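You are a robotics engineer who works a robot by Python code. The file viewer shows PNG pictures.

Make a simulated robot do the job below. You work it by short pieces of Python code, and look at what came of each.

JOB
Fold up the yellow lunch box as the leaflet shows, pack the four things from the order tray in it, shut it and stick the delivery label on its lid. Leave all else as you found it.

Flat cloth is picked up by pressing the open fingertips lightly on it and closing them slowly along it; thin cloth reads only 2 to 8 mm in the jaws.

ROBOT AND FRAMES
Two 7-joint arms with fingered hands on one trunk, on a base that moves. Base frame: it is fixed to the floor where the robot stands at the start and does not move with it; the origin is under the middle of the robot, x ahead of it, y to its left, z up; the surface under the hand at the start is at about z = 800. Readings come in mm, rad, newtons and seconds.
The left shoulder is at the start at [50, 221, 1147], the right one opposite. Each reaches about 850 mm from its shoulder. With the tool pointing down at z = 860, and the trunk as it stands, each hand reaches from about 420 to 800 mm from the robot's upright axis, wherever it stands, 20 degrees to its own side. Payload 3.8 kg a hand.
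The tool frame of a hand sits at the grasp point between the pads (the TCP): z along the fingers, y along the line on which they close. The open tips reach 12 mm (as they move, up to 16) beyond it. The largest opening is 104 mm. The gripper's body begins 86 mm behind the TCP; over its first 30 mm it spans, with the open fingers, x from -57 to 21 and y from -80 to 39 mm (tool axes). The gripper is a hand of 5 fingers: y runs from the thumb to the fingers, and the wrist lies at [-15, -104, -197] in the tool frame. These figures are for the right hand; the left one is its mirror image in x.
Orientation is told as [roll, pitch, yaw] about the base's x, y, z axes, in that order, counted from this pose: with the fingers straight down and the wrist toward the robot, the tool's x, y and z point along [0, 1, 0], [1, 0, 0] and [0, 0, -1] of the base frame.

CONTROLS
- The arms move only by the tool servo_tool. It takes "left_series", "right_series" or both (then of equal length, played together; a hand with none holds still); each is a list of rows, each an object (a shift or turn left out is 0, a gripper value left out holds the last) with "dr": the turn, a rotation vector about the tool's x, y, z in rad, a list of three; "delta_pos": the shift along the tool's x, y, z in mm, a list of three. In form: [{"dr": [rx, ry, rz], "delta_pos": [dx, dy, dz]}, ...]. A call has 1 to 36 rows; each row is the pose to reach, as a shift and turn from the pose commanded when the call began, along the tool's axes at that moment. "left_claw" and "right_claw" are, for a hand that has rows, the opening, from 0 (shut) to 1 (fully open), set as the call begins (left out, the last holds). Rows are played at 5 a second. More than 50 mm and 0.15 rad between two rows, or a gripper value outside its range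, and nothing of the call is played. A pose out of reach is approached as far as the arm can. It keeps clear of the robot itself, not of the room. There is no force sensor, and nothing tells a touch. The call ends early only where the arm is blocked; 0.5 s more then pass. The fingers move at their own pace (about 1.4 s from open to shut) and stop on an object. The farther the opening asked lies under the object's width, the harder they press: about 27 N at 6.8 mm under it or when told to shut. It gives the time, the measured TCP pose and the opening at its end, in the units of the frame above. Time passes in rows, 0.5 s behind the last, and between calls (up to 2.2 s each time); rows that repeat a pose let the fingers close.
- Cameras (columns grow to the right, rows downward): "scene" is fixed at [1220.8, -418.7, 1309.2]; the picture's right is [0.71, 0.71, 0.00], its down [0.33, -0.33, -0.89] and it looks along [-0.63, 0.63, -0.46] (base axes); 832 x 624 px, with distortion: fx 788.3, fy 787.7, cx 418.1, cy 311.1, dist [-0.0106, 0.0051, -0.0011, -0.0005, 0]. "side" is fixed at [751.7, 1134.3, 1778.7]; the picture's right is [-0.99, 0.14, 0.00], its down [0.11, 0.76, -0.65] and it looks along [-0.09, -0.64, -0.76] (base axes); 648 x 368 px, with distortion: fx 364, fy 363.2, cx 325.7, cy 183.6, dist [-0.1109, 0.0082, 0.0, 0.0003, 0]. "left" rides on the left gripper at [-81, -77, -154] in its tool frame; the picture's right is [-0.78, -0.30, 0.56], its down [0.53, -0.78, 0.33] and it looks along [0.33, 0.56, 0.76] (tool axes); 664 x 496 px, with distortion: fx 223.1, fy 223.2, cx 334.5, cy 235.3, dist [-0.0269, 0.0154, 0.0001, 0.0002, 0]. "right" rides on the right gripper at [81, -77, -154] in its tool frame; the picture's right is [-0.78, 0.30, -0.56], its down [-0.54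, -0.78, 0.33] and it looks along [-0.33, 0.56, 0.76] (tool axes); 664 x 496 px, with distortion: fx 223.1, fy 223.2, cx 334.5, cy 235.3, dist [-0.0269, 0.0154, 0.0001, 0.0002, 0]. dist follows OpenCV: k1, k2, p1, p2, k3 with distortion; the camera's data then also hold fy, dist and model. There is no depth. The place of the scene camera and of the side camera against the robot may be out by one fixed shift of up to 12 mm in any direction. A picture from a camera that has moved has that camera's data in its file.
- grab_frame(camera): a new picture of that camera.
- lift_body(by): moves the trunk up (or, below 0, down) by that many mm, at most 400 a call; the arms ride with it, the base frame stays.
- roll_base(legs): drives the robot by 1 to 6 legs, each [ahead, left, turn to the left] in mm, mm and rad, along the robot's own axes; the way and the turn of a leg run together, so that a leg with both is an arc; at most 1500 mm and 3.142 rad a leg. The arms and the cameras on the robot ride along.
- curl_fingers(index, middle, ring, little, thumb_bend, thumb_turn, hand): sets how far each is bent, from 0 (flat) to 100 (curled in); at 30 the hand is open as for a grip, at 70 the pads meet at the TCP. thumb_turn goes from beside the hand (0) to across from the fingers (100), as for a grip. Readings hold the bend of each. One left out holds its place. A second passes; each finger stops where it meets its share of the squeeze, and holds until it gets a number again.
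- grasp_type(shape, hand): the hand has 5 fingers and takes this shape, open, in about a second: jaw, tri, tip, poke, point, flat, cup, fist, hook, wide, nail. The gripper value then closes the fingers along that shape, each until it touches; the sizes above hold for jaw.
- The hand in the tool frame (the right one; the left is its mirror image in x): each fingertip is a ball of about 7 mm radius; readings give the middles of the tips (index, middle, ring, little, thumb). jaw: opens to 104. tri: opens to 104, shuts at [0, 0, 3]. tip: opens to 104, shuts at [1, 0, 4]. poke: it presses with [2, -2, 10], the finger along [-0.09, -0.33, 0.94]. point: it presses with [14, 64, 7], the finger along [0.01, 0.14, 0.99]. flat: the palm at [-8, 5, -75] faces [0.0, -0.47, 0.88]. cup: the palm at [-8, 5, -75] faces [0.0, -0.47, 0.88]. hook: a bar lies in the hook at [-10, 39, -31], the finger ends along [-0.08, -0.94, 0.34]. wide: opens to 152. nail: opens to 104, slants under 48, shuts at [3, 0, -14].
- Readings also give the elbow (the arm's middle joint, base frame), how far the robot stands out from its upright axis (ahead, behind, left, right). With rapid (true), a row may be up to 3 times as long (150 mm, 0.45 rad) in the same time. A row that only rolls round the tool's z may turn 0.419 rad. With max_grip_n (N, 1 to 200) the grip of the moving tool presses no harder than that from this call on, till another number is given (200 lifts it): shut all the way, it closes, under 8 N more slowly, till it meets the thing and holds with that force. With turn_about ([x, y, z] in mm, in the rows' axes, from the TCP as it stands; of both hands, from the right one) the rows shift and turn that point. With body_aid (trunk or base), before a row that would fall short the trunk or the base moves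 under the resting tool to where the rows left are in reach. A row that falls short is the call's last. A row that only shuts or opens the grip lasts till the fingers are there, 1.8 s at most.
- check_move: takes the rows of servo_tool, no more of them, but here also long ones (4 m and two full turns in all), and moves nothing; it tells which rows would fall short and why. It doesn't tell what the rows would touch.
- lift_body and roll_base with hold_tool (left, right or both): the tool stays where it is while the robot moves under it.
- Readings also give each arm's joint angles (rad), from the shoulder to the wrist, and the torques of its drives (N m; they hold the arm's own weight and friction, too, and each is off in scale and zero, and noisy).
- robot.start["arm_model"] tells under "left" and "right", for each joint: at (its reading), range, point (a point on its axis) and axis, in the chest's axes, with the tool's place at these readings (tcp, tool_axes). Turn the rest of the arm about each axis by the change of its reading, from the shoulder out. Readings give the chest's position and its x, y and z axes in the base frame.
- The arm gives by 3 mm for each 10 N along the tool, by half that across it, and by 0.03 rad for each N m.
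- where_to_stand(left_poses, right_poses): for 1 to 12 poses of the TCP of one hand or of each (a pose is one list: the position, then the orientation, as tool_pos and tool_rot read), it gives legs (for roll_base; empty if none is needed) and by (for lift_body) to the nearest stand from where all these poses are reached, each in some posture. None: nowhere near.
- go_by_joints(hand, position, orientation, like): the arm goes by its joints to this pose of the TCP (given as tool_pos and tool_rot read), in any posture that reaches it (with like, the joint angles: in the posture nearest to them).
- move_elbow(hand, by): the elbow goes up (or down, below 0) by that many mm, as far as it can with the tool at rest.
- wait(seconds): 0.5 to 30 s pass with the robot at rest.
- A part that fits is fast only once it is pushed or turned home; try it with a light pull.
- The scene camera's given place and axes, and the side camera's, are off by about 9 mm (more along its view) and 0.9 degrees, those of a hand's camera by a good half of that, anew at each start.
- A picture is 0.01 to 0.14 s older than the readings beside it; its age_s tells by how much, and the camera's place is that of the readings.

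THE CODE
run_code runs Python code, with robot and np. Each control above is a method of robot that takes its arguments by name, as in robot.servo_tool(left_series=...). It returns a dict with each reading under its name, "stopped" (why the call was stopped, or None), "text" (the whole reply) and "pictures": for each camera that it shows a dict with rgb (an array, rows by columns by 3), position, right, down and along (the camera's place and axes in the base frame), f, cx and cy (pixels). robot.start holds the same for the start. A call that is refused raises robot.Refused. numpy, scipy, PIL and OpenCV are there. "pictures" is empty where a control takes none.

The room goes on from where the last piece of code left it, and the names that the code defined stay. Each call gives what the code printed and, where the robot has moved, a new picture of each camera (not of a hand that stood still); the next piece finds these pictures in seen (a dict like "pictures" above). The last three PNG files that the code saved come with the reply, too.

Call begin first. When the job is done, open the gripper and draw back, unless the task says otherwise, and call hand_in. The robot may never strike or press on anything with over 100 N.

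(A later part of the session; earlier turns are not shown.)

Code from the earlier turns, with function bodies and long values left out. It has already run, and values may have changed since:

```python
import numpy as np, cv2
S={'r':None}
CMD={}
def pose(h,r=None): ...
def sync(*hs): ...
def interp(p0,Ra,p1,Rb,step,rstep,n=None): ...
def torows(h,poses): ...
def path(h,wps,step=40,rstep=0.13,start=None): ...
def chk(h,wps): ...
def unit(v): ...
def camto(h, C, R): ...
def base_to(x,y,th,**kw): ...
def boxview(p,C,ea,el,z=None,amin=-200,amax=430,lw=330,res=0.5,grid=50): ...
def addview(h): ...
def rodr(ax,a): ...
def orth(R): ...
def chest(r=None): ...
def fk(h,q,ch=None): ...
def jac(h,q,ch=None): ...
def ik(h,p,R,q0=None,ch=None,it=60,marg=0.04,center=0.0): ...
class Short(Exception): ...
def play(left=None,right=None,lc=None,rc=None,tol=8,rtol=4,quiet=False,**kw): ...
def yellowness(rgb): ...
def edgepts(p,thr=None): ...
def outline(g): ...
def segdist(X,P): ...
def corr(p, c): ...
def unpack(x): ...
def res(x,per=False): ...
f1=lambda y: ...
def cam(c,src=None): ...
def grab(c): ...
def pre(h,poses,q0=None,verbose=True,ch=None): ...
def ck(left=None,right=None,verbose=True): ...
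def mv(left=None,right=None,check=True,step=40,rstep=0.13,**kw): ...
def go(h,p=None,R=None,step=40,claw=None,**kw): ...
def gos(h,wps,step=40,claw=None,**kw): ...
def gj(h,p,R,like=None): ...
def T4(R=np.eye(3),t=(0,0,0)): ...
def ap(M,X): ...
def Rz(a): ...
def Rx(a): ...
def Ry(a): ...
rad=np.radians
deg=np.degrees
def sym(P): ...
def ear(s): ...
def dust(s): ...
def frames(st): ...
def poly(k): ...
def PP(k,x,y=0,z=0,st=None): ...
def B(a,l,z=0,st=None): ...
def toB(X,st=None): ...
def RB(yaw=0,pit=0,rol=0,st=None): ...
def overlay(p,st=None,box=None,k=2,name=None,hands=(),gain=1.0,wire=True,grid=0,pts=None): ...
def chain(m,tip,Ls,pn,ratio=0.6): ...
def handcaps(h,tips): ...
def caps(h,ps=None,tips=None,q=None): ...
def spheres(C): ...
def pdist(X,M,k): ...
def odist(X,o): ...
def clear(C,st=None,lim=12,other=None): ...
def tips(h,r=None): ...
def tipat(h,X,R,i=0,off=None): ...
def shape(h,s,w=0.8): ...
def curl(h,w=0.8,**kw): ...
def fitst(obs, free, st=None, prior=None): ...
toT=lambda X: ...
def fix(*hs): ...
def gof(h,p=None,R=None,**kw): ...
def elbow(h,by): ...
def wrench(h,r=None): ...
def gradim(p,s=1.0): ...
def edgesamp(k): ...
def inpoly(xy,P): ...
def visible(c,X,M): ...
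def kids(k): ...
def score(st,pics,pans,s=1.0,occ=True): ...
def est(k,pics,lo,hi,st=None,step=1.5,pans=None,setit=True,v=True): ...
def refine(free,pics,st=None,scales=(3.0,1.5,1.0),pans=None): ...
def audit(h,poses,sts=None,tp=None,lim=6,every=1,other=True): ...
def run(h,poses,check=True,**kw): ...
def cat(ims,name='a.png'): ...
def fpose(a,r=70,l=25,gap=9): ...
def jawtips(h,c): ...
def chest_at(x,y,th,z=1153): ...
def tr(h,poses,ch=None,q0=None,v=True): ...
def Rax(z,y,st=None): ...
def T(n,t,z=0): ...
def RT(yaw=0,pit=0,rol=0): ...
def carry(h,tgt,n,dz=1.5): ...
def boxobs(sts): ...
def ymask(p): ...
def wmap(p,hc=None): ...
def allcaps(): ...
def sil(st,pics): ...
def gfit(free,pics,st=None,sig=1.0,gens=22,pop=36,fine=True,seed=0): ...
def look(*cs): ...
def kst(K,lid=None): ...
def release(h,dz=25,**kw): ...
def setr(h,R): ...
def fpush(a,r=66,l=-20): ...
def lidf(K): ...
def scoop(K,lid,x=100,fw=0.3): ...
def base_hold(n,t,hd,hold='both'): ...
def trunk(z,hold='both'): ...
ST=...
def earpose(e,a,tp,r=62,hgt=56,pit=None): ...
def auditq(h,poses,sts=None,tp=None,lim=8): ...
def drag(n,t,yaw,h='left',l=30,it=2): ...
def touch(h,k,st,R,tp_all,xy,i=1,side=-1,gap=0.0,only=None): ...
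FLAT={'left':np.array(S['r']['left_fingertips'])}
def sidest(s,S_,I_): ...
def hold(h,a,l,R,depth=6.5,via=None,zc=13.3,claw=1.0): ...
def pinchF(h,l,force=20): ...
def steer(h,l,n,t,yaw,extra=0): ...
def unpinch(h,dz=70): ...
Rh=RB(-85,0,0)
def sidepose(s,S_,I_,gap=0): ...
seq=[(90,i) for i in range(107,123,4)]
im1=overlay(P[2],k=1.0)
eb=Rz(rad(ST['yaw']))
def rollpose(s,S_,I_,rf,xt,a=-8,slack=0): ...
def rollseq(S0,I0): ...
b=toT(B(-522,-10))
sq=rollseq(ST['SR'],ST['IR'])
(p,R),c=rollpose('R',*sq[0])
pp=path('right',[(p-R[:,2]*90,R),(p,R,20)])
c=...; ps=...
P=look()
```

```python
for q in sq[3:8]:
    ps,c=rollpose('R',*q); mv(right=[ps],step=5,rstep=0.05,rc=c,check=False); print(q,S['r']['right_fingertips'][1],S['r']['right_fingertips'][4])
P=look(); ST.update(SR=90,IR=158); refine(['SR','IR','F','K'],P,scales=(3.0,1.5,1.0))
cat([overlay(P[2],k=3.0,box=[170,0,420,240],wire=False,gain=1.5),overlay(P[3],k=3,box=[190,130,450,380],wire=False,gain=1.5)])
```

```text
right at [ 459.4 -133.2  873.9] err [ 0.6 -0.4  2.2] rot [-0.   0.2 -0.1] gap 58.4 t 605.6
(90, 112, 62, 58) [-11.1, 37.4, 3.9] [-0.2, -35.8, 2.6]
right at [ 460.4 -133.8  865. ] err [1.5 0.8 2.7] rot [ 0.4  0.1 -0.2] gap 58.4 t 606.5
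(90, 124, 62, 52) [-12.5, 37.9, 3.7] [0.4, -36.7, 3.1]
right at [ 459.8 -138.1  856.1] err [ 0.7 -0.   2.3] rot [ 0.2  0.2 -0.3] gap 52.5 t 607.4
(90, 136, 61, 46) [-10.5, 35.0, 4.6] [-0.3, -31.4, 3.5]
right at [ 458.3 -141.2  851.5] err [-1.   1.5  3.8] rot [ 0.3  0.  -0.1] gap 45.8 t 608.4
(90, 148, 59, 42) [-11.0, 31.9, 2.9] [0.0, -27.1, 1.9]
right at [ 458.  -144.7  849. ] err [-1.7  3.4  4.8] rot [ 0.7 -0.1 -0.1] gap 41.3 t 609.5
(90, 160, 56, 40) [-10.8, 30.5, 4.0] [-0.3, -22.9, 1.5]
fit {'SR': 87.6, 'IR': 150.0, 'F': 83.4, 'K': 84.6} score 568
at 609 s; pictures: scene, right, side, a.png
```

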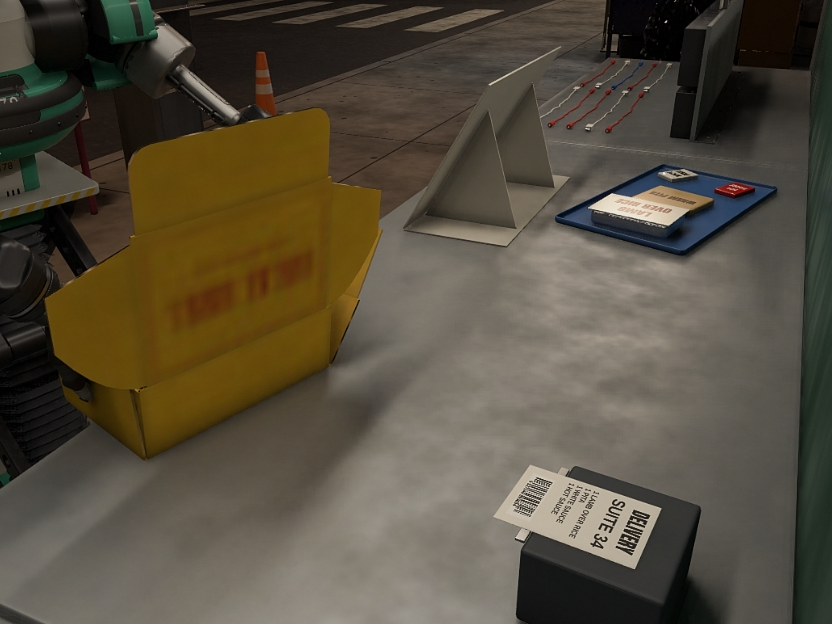

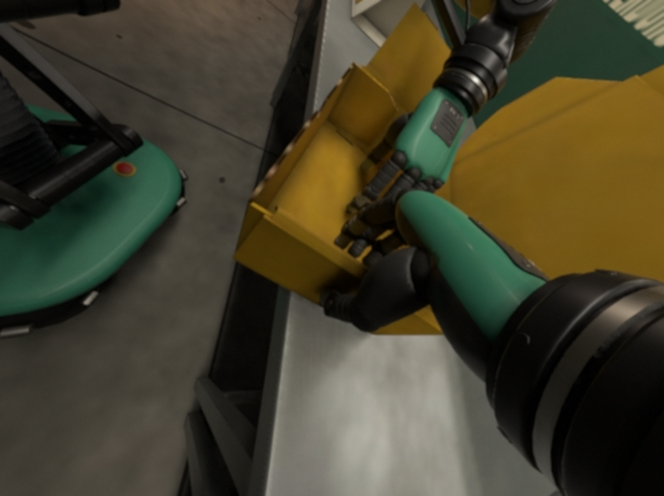

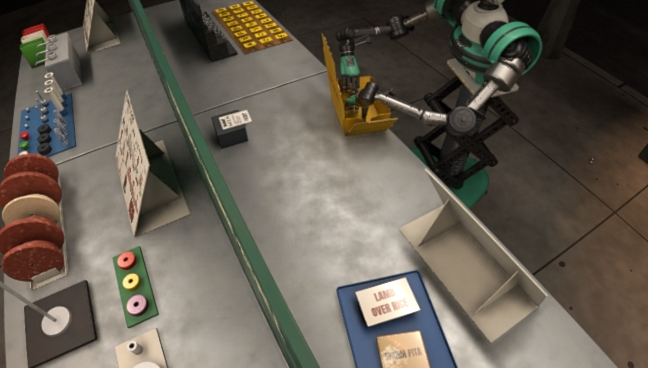

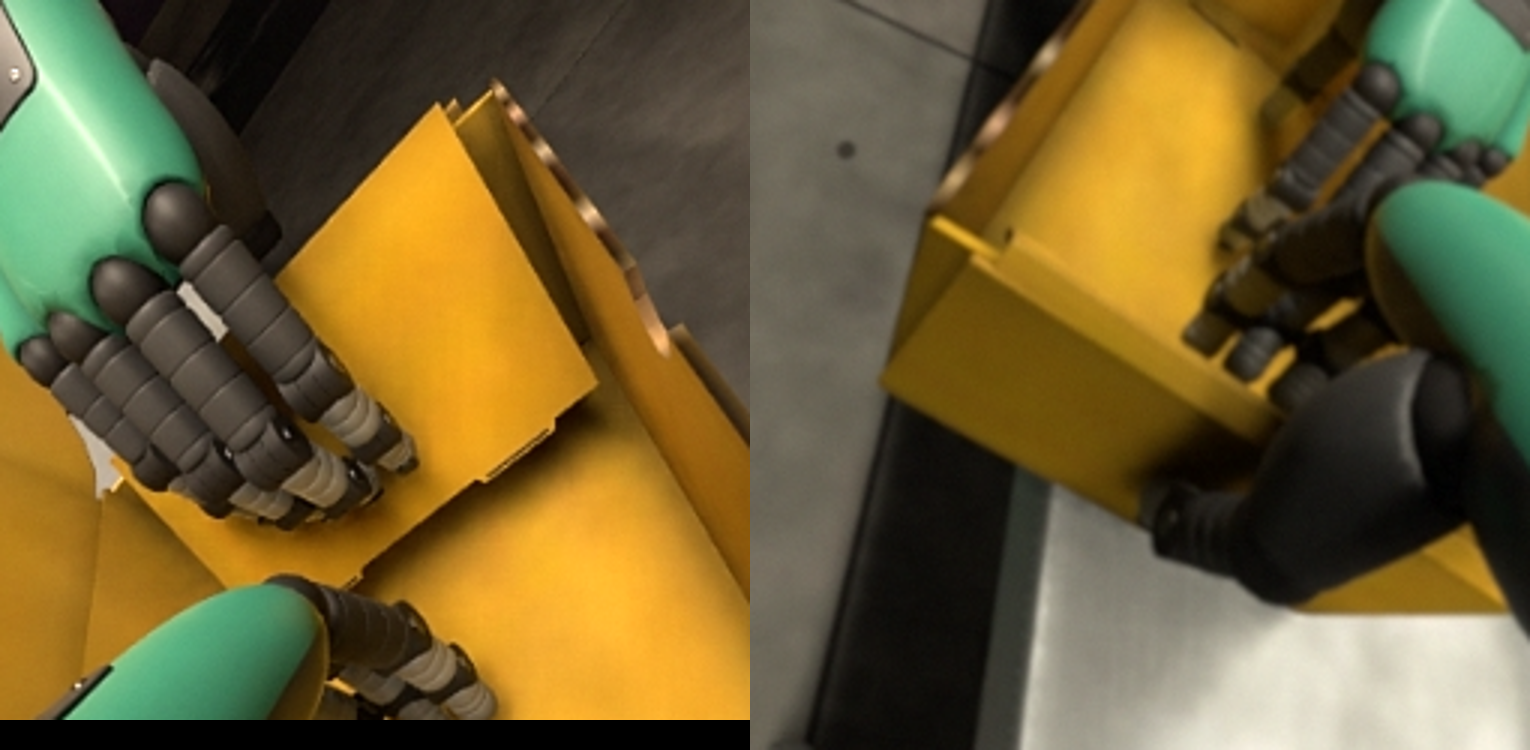

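```python
for q in sq[8:]:
    ps,c=rollpose('R',*q); mv(right=[ps],step=3,rstep=0.05,rc=c,check=False,tol=14,max_grip_n=200); print(q,S['r']['right_fingertips'][1],S['r']['right_fingertips'][4])
r=play(right=[CMD['right']]*6,rc=0,tol=14); print(r['right_fingertips'])
P=look(); ST.update(SR=90,IR=172); refine(['SR','IR','F','K'],P,scales=(3.0,1.5,1.0))
cat([overlay(P[2],k=3.0,box=[170,0,420,240],wire=False,gain=1.5),overlay(P[3],k=3,box=[190,130,450,380],wire=False,gain=1.5)])
```

```text
right at [ 459.8 -146.7  849.2] err [-0.1  6.   7.3] rot [ 1.2 -0.2  0.1] gap 39.4 t 610.4
(90, 170, 54, 38) [-10.8, 30.5, 4.0] [0.3, -20.7, 1.9]
right at [ 458.1 -148.6  849. ] err [-2.1  8.6  7.6] rot [ 1.8 -0.2  0.3] gap 38.1 t 611.4
(90, 180, 52, 38) [-10.0, 30.7, 2.9] [-0.1, -19.8, 2.4]
right at [ 458.2 -149.   849.1] err [-2.   8.2  7.7] rot [ 1.9 -0.2  0.2] gap 37.7 t 613.0
[[5.7, 29.1, 4.3], [-10.0, 30.7, 2.9], [-27.9, 28.5, -0.4], [-44.3, 26.3, -12.3], [-0.1, -19.8, 2.4]]
fit {'SR': 85.6, 'IR': 154.4, 'F': 80.6, 'K': 84.6} score 512
at 613 s; pictures: scene, right, side, a.png
```

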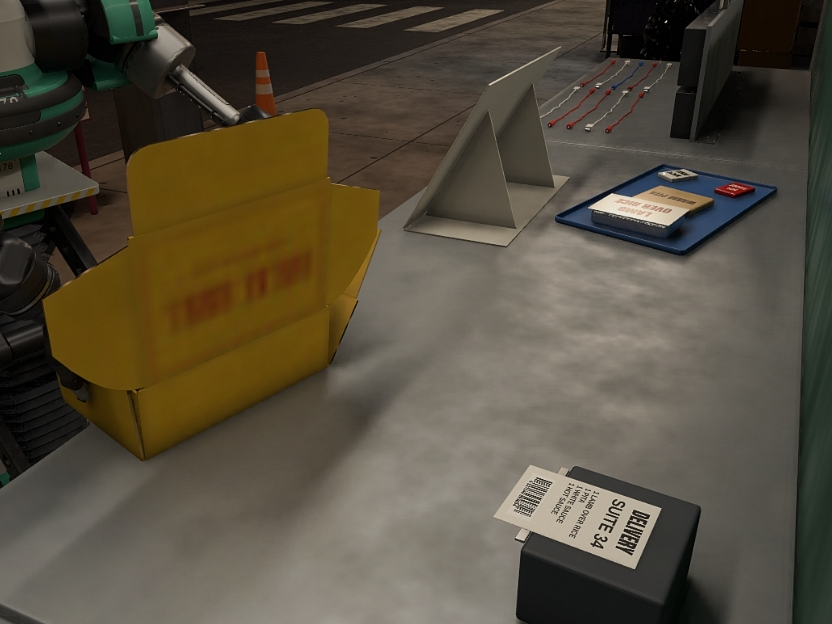

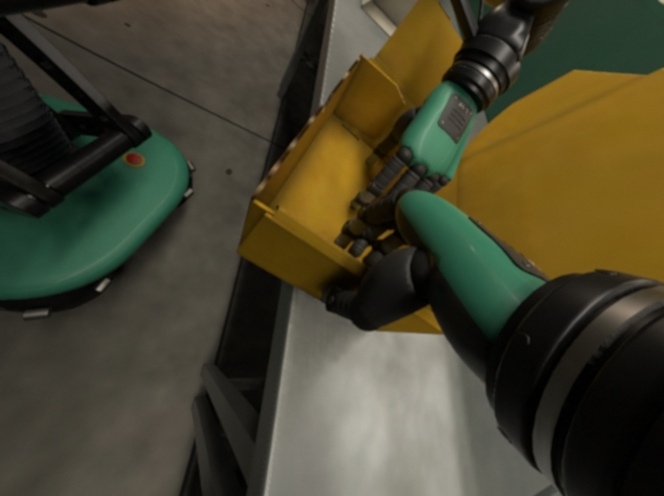

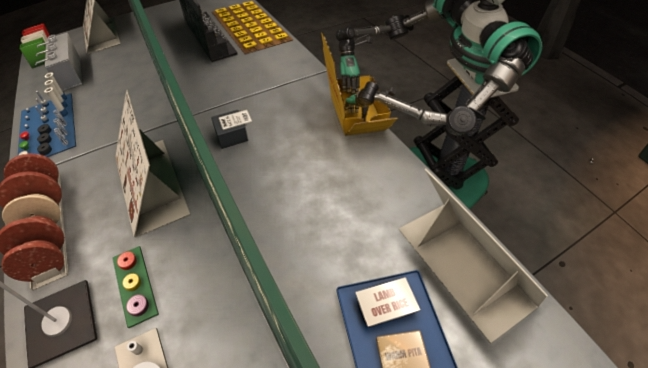

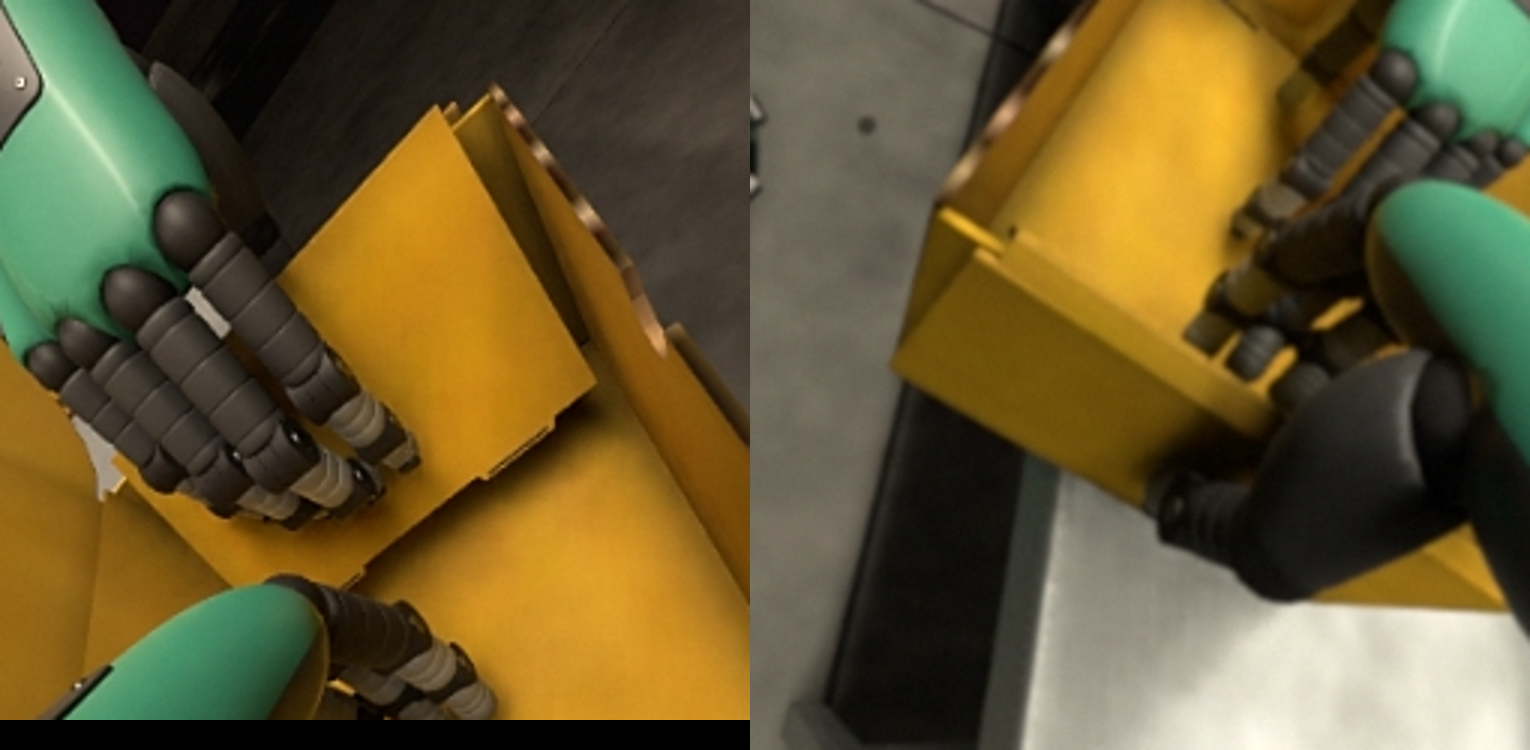

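```python
print(S['r']['right_bend'],S['r']['right_joint torques'])
ps,c=rollpose('R',90,152,59,42)
mv(right=[ps],step=3,rstep=0.05,rc=0.5,check=False,tol=14); play(right=[CMD['right']]*3,quiet=True,tol=14)
print(S['r']['right_fingertips'],S['r']['right_joint torques'])
P=look(); refine(['x','y','yaw','SR','IR','F','K'],P,scales=(3.0,1.5,1.0)); im1=overlay(P[2],k=3.0,box=[170,0,420,240],wire=True,gain=1.5)
ps,c=rollpose('R',90,160,58,40); p,R=ps
mv(right=[ps],step=3,check=False,tol=14)
r=play(right=[CMD['right']]*10,rc=0,tol=14); print(r['right_fingertips'],r['right_bend'],r['right_joint torques'])
P=look()
cat([im1,overlay(P[2],k=3.0,box=[170,0,420,240],wire=False,gain=1.5)])
```

```text
[53.0, 52.0, 55.0, 57.0, 58.0, 100.0] [7.61, 8.79, 3.18, -1.25, -2.6, -1.67, -0.1]
right at [ 459.1 -143.5  847.1] err [-0.3  0.7  0.8] rot [ 0.1  0.1 -0.1] gap 58.0 t 614.5
[[6.3, 34.8, 4.5], [-11.0, 33.7, 2.9], [-28.4, 34.2, 0.1], [-42.7, 35.1, -11.7], [-0.3, -33.9, 2.7]] [13.86, 2.56, 6.46, 3.8, 0.56, 0.2, -0.09]
fit {'x': 460.9, 'y': -34.0, 'yaw': 3.4, 'SR': 86.8, 'IR': 153.6, 'F': 80.6, 'K': 84.6} score 552
right at [ 459.  -147.   843.4] err [-0.6  2.2  0.1] rot [ 0.4  0.3 -0.1] gap 52.7 t 616.1
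right at [ 460.3 -151.5  842.3] err [ 0.7 -2.3 -1. ] rot [ 0.3  0.4 -0.2] gap 31.0 t 619.8
[[5.6, 26.3, 3.8], [-11.3, 25.7, 3.2], [-28.0, 24.3, -0.2], [-43.0, 25.5, -12.0], [0.1, -16.6, 1.9]] [56.0, 56.0, 57.0, 57.0, 61.0, 100.0] [14.65, -0.61, 6.1, 4.95, 1.25, 0.9, -0.02]
at 620 s; pictures: scene, right, side, a.png
```

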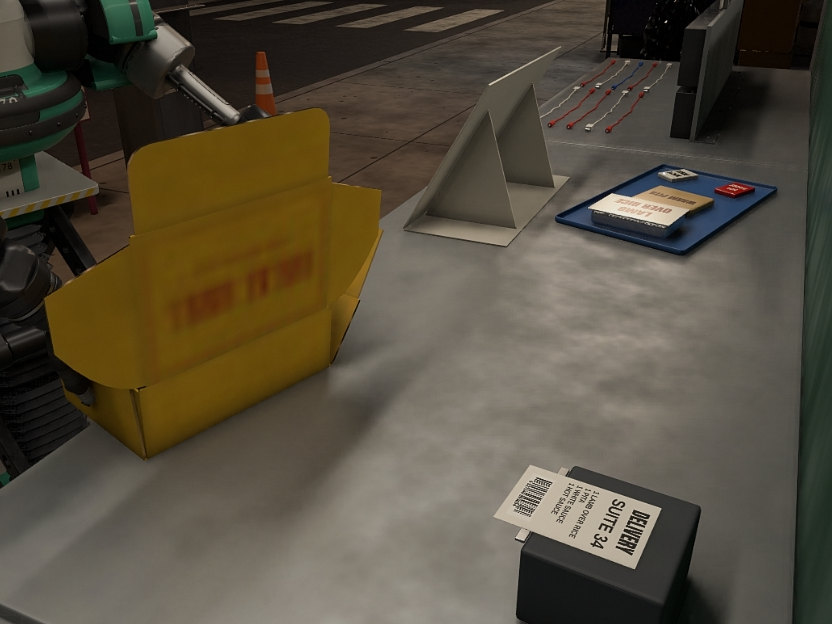

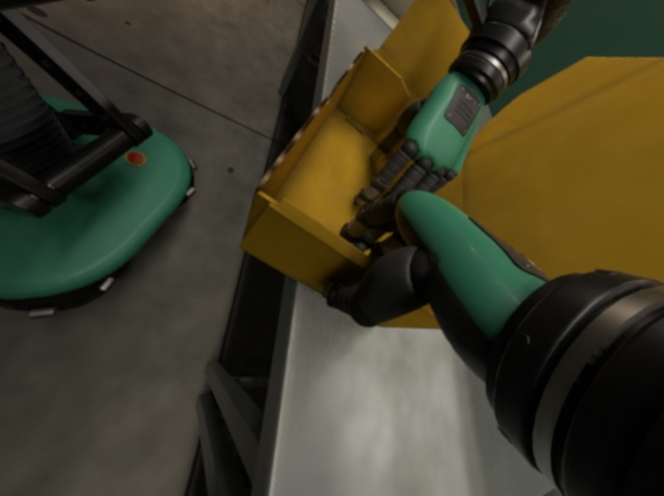

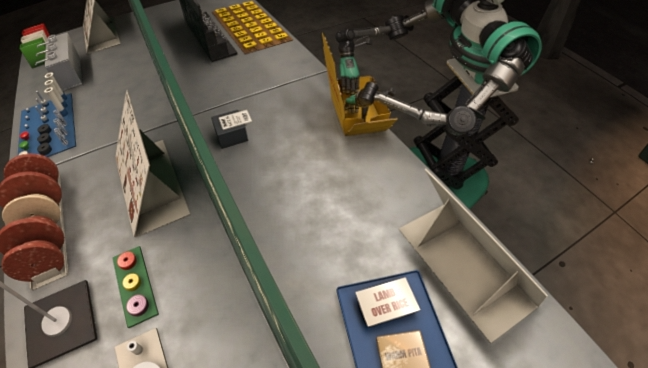

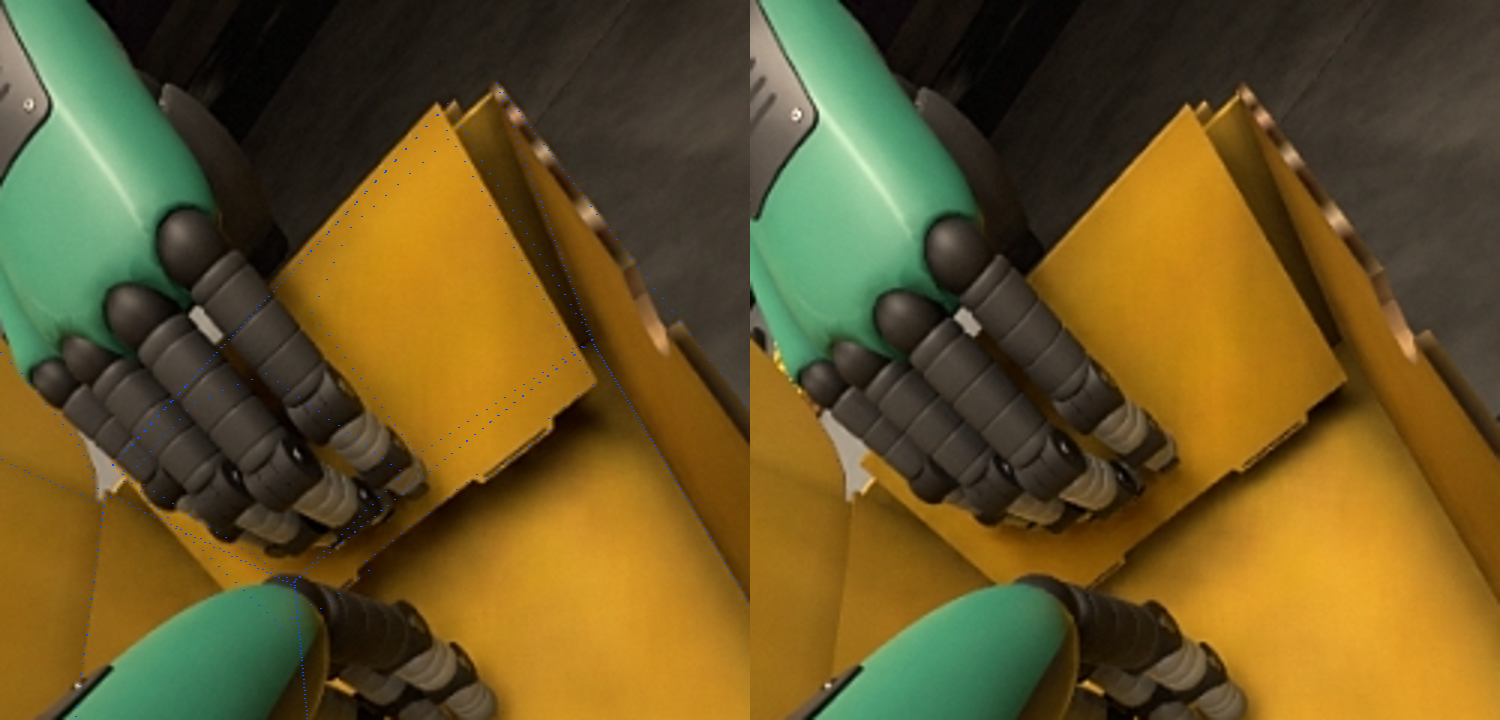

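```python
p,R=CMD['right']
play(right=[(p+[0,0,4],R)]*4,rc=0.6,tol=14,quiet=True)
P=look(); im1=overlay(P[2],k=2.5,box=[170,0,420,240],wire=False,gain=1.5)
gos('right',[(p+[0,0,30],R)],step=10,claw=0.9,check=False); 
eb=Rz(rad(ST['yaw'])); gos('right',[(p+eb@[0,-10,75],R),(p+eb@[-10,-80,130],R)],step=15)
P=look(); gfit(['SR','IR'],P,sig=2.0,gens=14); refine(['SR','IR','x','y','yaw','F','K'],P,scales=(1.5,1.0))
cat([im1,overlay(P[2],k=2.5,box=[170,0,420,240],wire=False,gain=1.5)])
```

```text
right at [ 458.5 -148.5  872.4] err [-1.1  0.7 -0.9] rot [ 0.4  0.2 -0.1] gap 96.9 t 622.2
right at [ 455.  -229.5  973. ] err [ 0.7  0.1 -0.3] rot [ 0.4  0.1 -0.1] gap 96.0 t 624.7
fit {'SR': 73.2, 'IR': 108.5} score 555
fit {'SR': 72.0, 'IR': 109.7, 'x': 461.4, 'y': -32.0, 'yaw': 2.8, 'F': 81.0, 'K': 84.6} score 628
at 625 s; pictures: scene, right, side, a.png
```

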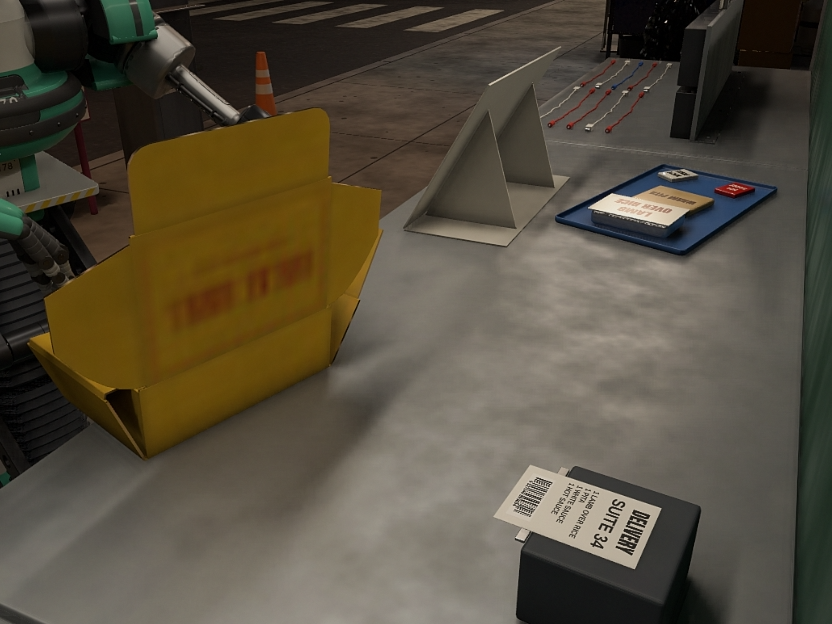

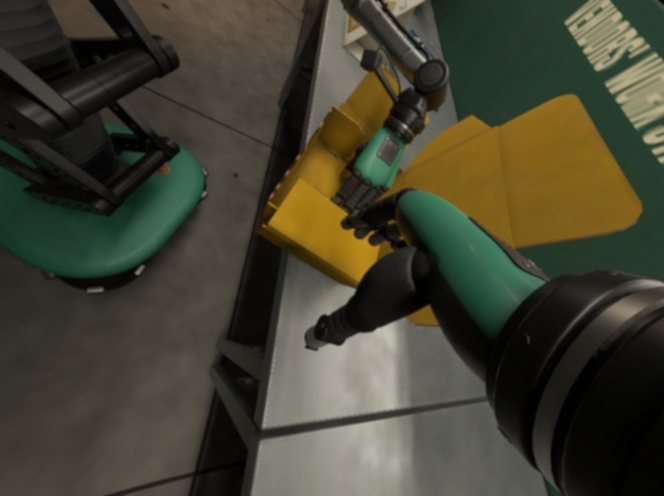

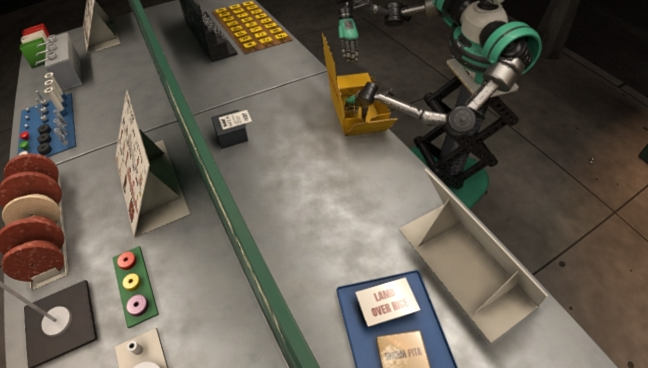

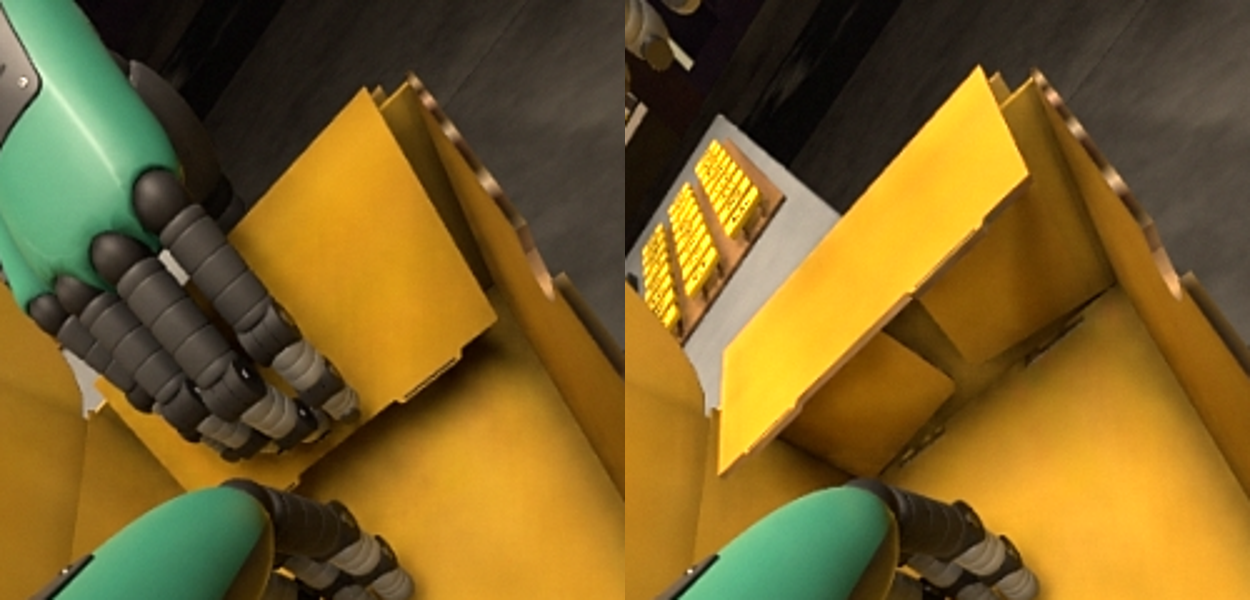

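```python
refine(['FR','KR','FL','KL'],P,scales=(3.0,1.5,1.0))
go('right',B(-120,-200,170),RB(45,-10)); shape('right','point'); tp=np.array(S['r']['right_fingertips'][0])
def fpush(a,r=68,l=-45): return tipat('right',PP('F',r,-l,-9,dict(ST,F=a)),RB(50,-25),off=tp)
A=[66,72,78,84,88,92,94]; ps=[fpush(a) for a in A]; p,R=ps[0]; pp=path('right',[(p+[0,0,70],R),(p,R)])
auditq('right',pp+ps,[ST]*len(pp)+[dict(ST,F=max(a,80)) for a in A])
run('right',pp); fix('right')
run('right',ps+[ps[-1]]*8,tol=12)
P=look(); ST['F']=90; refine(['F','x','y','yaw'],P,scales=(3.0,1.5,1.0)); im1=overlay(P[2],k=1.2,gain=1.3)
run('right',[fpush(a) for a in (91,88,85,82,78,72,66)],check=False)
P=look(); refine(['F','x','y','yaw'],P,scales=(3.0,1.5,1.0))
cat([im1,overlay(P[2],k=1.2,gain=1.3)])
```

```text
fit {'FR': 94.6, 'KR': 89.8, 'FL': 81.7, 'KL': 83.4} score 641
right at [ 351.7 -235.5  970.9] err [0.6 2.  0.9] rot [ 0.5  0.1 -0.2] gap 96.0 t 626.6
audit right ik err 16.0 {'F': (-0.8, 'little1', 8), 'FR': (1.0, 'little1', 8), 'IR': (0.1, 'little1', 12)}
CHECK: right hand would fall short: row 3 (row 3: joint 4 at its end (1 is at the shoulder); short by 11.0 mm and 0.017 rad; another posture of the arm reaches the last pose; with body_aid the robot looks for a place from which the rows are in reach)
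right fingertips at the last pose, as now bent (base frame): [[344.0, -81.0, 861.0], [310.0, -166.0, 883.0], [320.0, -178.0, 887.0], [327.0, -188.0, 891.0], [317.0, -111.0, 872.0]]
Traceback (most recent call last):
  File "code78", line 7, in <module>
    run('right',pp); fix('right')
    ~~~^^^^^^^^^^^^
Short: not in reach; nothing moved
at 629 s; pictures: scene, right, side
```

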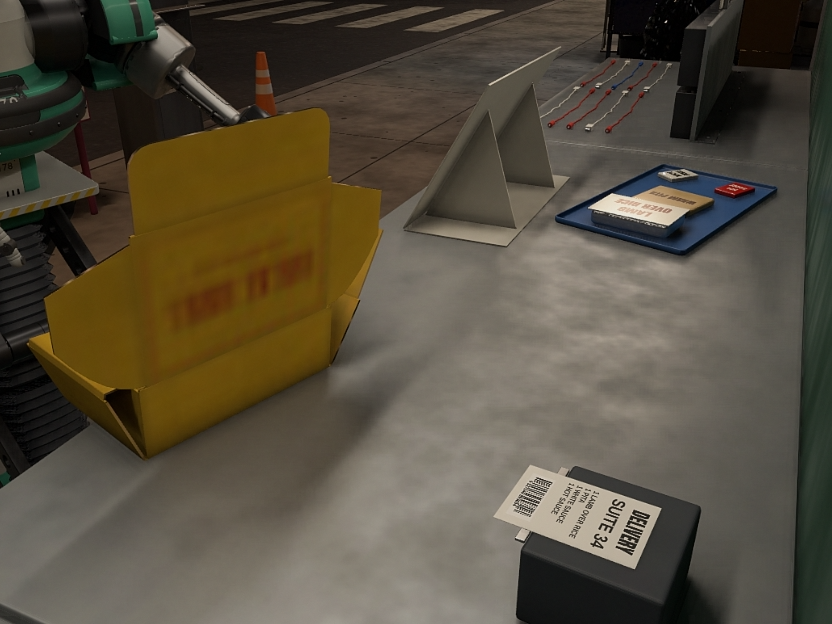

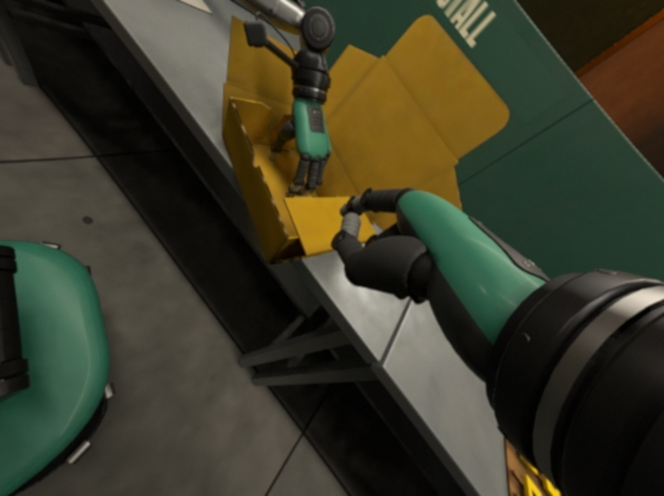

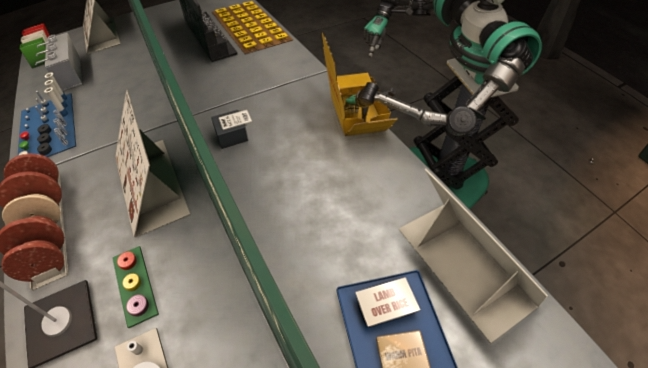

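```python
def fpush(a,r=66,l=-45): return touch('right','F',dict(ST,F=a),RB(25,-3),S['r']['right_fingertips'],(r,-l),i=0)
A=[68,74,79,84,88,92,94]; ps=[fpush(a) for a in A]; p,R=ps[0]; pp=path('right',[(p+[0,0,60],R),(p,R)])
auditq('right',pp+ps,[ST]*len(pp)+[dict(ST,F=max(a,80)) for a in A])
run('right',pp); fix('right')
run('right',ps+[ps[-1]]*8,tol=12)
P=look(); ST['F']=90; refine(['F','x','y','yaw'],P,scales=(3.0,1.5,1.0)); im1=overlay(P[2],k=1.2,gain=1.3)
run('right',[fpush(a) for a in (91,88,85,82,78,72,68)],check=False)
P=look(); refine(['F','x','y','yaw'],P,scales=(3.0,1.5,1.0))
cat([im1,overlay(P[2],k=1.2,gain=1.3)])
```

```text
audit right ik err 46.9 {'F': (0.2, 'index2', 9)}
CHECK: right hand would fall short: row 2, 3, 4, 5, 6 (row 2: joint 4 at its end (1 is at the shoulder); short by 36.0 mm and 0.087 rad; the last pose is in reach with the trunk moved by 50.0 mm; with body_aid the robot looks for a place from which the rows are in reach)
right fingertips at the last pose, as now bent (base frame): [[343.0, -82.0, 858.0], [289.0, -137.0, 912.0], [294.0, -151.0, 917.0], [299.0, -163.0, 921.0], [311.0, -94.0, 884.0]]
Traceback (most recent call last):
  File "code79", line 5, in <module>
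    run('right',pp); fix('right')
    ~~~^^^^^^^^^^^^
Short: not in reach; nothing moved
at 629 s; pictures: scene, side
```

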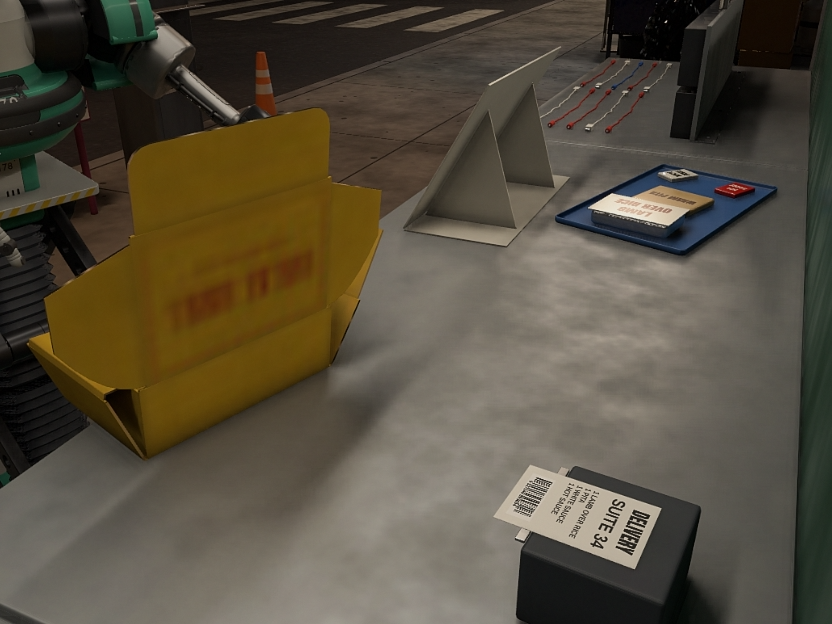

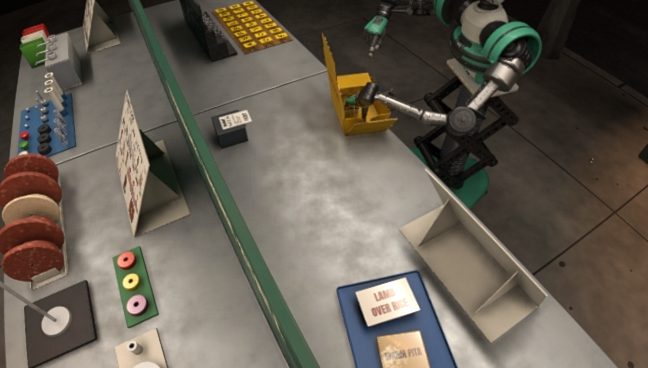

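```python
release('left',16); b=toT(B(-600,-10)); base_hold(b[0],b[1],5); trunk(1190)
hold('left',3,42,Rh,depth=9,claw=0.7)
A=[68,74,79,84,88,92,94]; ps=[fpush(a) for a in A]; p,R=ps[0]; pp=path('right',[(p+[0,0,60],R),(p,R)])
auditq('right',pp+ps,[ST]*len(pp)+[dict(ST,F=max(a,80)) for a in A])
run('right',pp); fix('right')
run('right',ps+[ps[-1]]*8,tol=12)
P=look(); ST['F']=90; refine(['F','x','y','yaw'],P,scales=(3.0,1.5,1.0)); im1=overlay(P[2],k=1.2,gain=1.3)
run('right',[fpush(a) for a in (91,88,85,82,78,72,68)],check=False)
P=look(); refine(['F','x','y','yaw'],P,scales=(3.0,1.5,1.0))
cat([im1,overlay(P[2],k=1.2,gain=1.3)])
```

```text
base [-155.5  -20.6] 4.927437038125079 
chest [-138.3, -72.4, 1190.2] 
hold left z [ 5.5 40.4 14.8] [11.1 12.4 15.1 28.9 12.4]
audit right ik err 0.0 {'F': (0.2, 'index2', 9)}
right at [ 292.1 -124.5  853.6] err [-1.   0.3 -0.4] rot [-0.1 -0.1  0. ] gap 0.0 t 637.2
right at [ 292.8 -125.1  854.7] err [-0.3 -0.3  0.7] rot [-0.1 -0.1  0. ] gap 0.0 t 637.8
right at [ 324.2 -124.5  864.9] err [-2.7 -1.3  0.5] rot [-0.2 -0.   0.1] gap 96.0 t 641.2
fit {'F': 90.8, 'x': 461.4, 'y': -32.5, 'yaw': 3.6} score 613
right at [ 293.5 -127.2  854.4] err [ 0.  -1.2  0.8] rot [-0.2 -0.2 -0.1] gap 96.0 t 643.1
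fit {'F': 88.0, 'x': 461.4, 'y': -32.5, 'yaw': 3.6} score 564
at 643 s; pictures: scene, right, left, side, a.png
```

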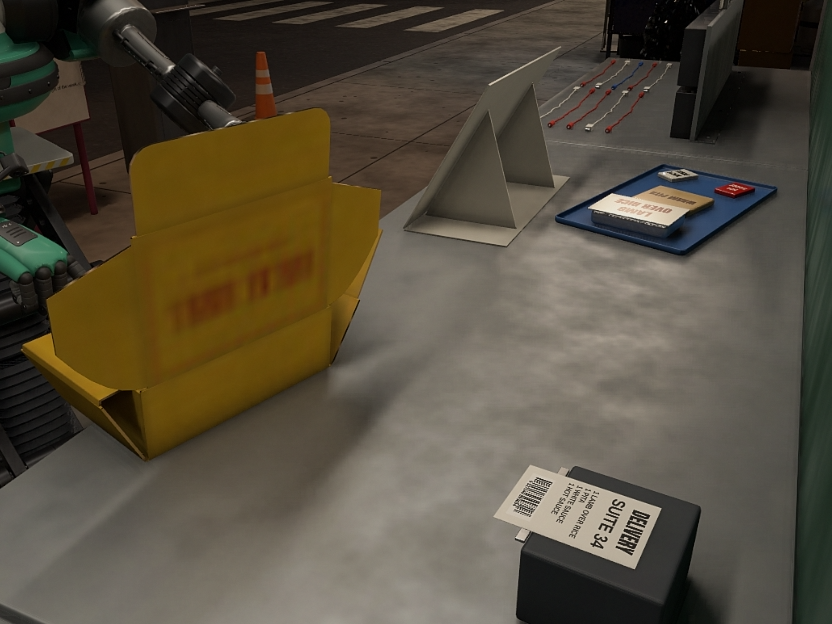

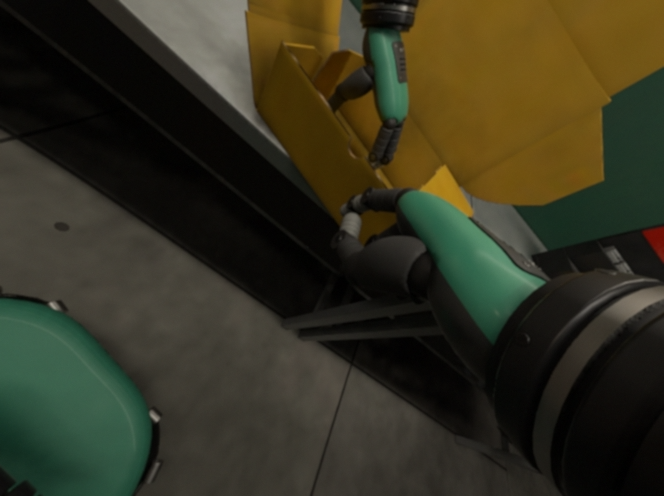

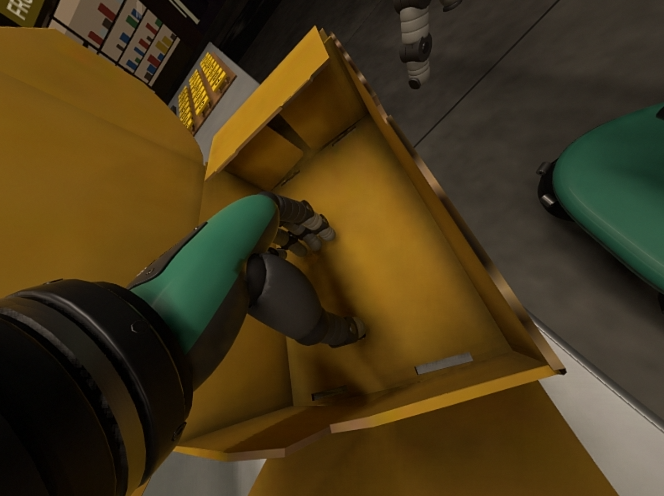

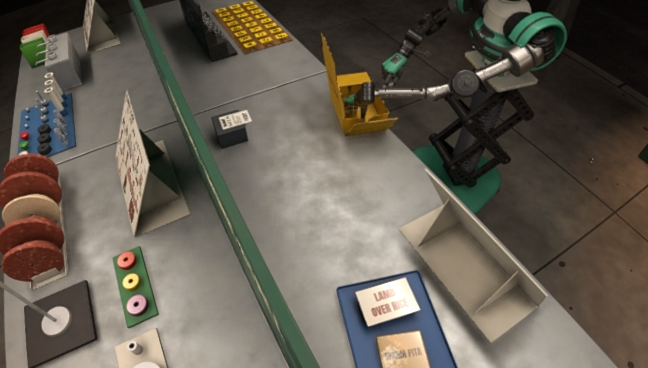

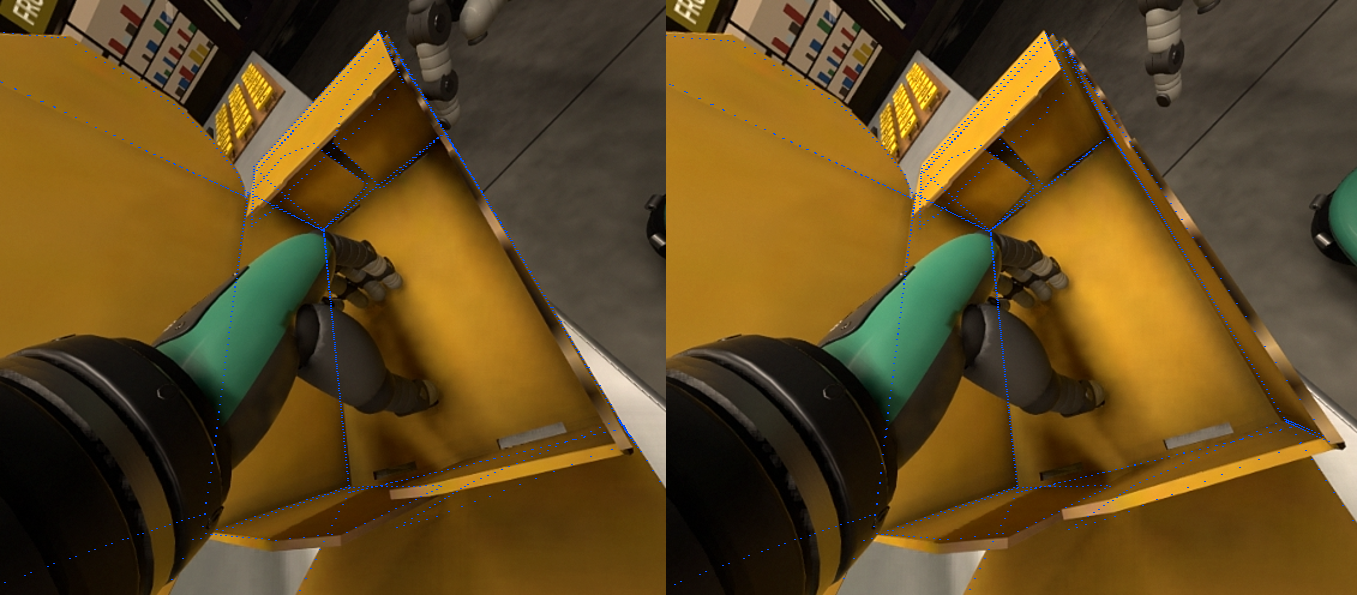

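```python
ST['F']=87
p,R=CMD['right']; gos('right',[(p+[0,0,80],R),(B(-40,-290,190),RB(65,-15))])
release('left',16); b=toT(B(-520,-10)); base_hold(b[0],b[1],6); trunk(1150)
hold('left',3,42,Rh,depth=9,claw=0.7)
def kpush(K,lid): return touch('right','DR',dict(ST,K=K,lid=lid,DR=0),RB(72,-20),S['r']['right_fingertips'],(58,95),i=0)
ps=[kpush(K,l) for K,l in ((80,-4),(84,-3),(87,-1),(90,1),(92,3),(93,4))]; p,R=ps[0]; eb=Rz(rad(ST['yaw']))
pp=path('right',[(p+eb@[-60,-55,0],R),(p+eb@[0,-50,0],R),(p,R,20)])
auditq('right',pp+ps[:2]); run('right',pp); run('right',ps+[ps[-1]]*4)
P=look(); ST.update(K=91,lid=2,DR=4); refine(['K','lid','DR'],P,scales=(3.0,1.5,1.0))
run('right',ps[::-1]+[(p+eb@[0,-50,0],R),(p+eb@[-80,-70,0],R)],check=False)
P=look(); ST.update(K=88,lid=-2,DR=0); refine(['K','lid','DR','F','x','y','yaw','SR','IR','FR','KR'],P,scales=(3.0,1.5,1.0))
```

```text
right at [ 439.6 -324.   991.7] err [-0.3  0.5  1.7] rot [0.2 0.  0. ] gap 96.0 t 645.3
base [-82.1 -44.4] 5.614986392282068 
chest [-46.9, -72.1, 1149.5] 
hold left z [ 4.6 38.  13.6] [10.1 10.2 13.8 27.7  9.4]
audit right ik err 0.0 {'DR': (4.0, 'index1', 10)}
right at [ 610.6 -255.7  952.8] err [-1.8  2.3  0.7] rot [ 0.  -0.1  0.1] gap 96.0 t 654.6
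right at [ 547.4 -261.4  960.5] err [-1.1  0.7 -0.6] rot [ 0.2 -0.  -0. ] gap 96.0 t 657.0
fit {'K': 93.0, 'lid': 1.4, 'DR': 7.6} score 574
right at [ 535.5 -332.2  954.1] err [-1.5  0.8  2. ] rot [ 0.1 -0.1 -0. ] gap 96.0 t 659.8
fit {'K': 91.0, 'lid': -0.2, 'DR': 4.4, 'F': 89.0, 'x': 461.4, 'y': -32.0, 'yaw': 3.6, 'SR': 66.4, 'IR': 111.3, 'FR': 87.0, 'KR': 93.8} score 640
at 660 s; pictures: scene, right, left, side
```

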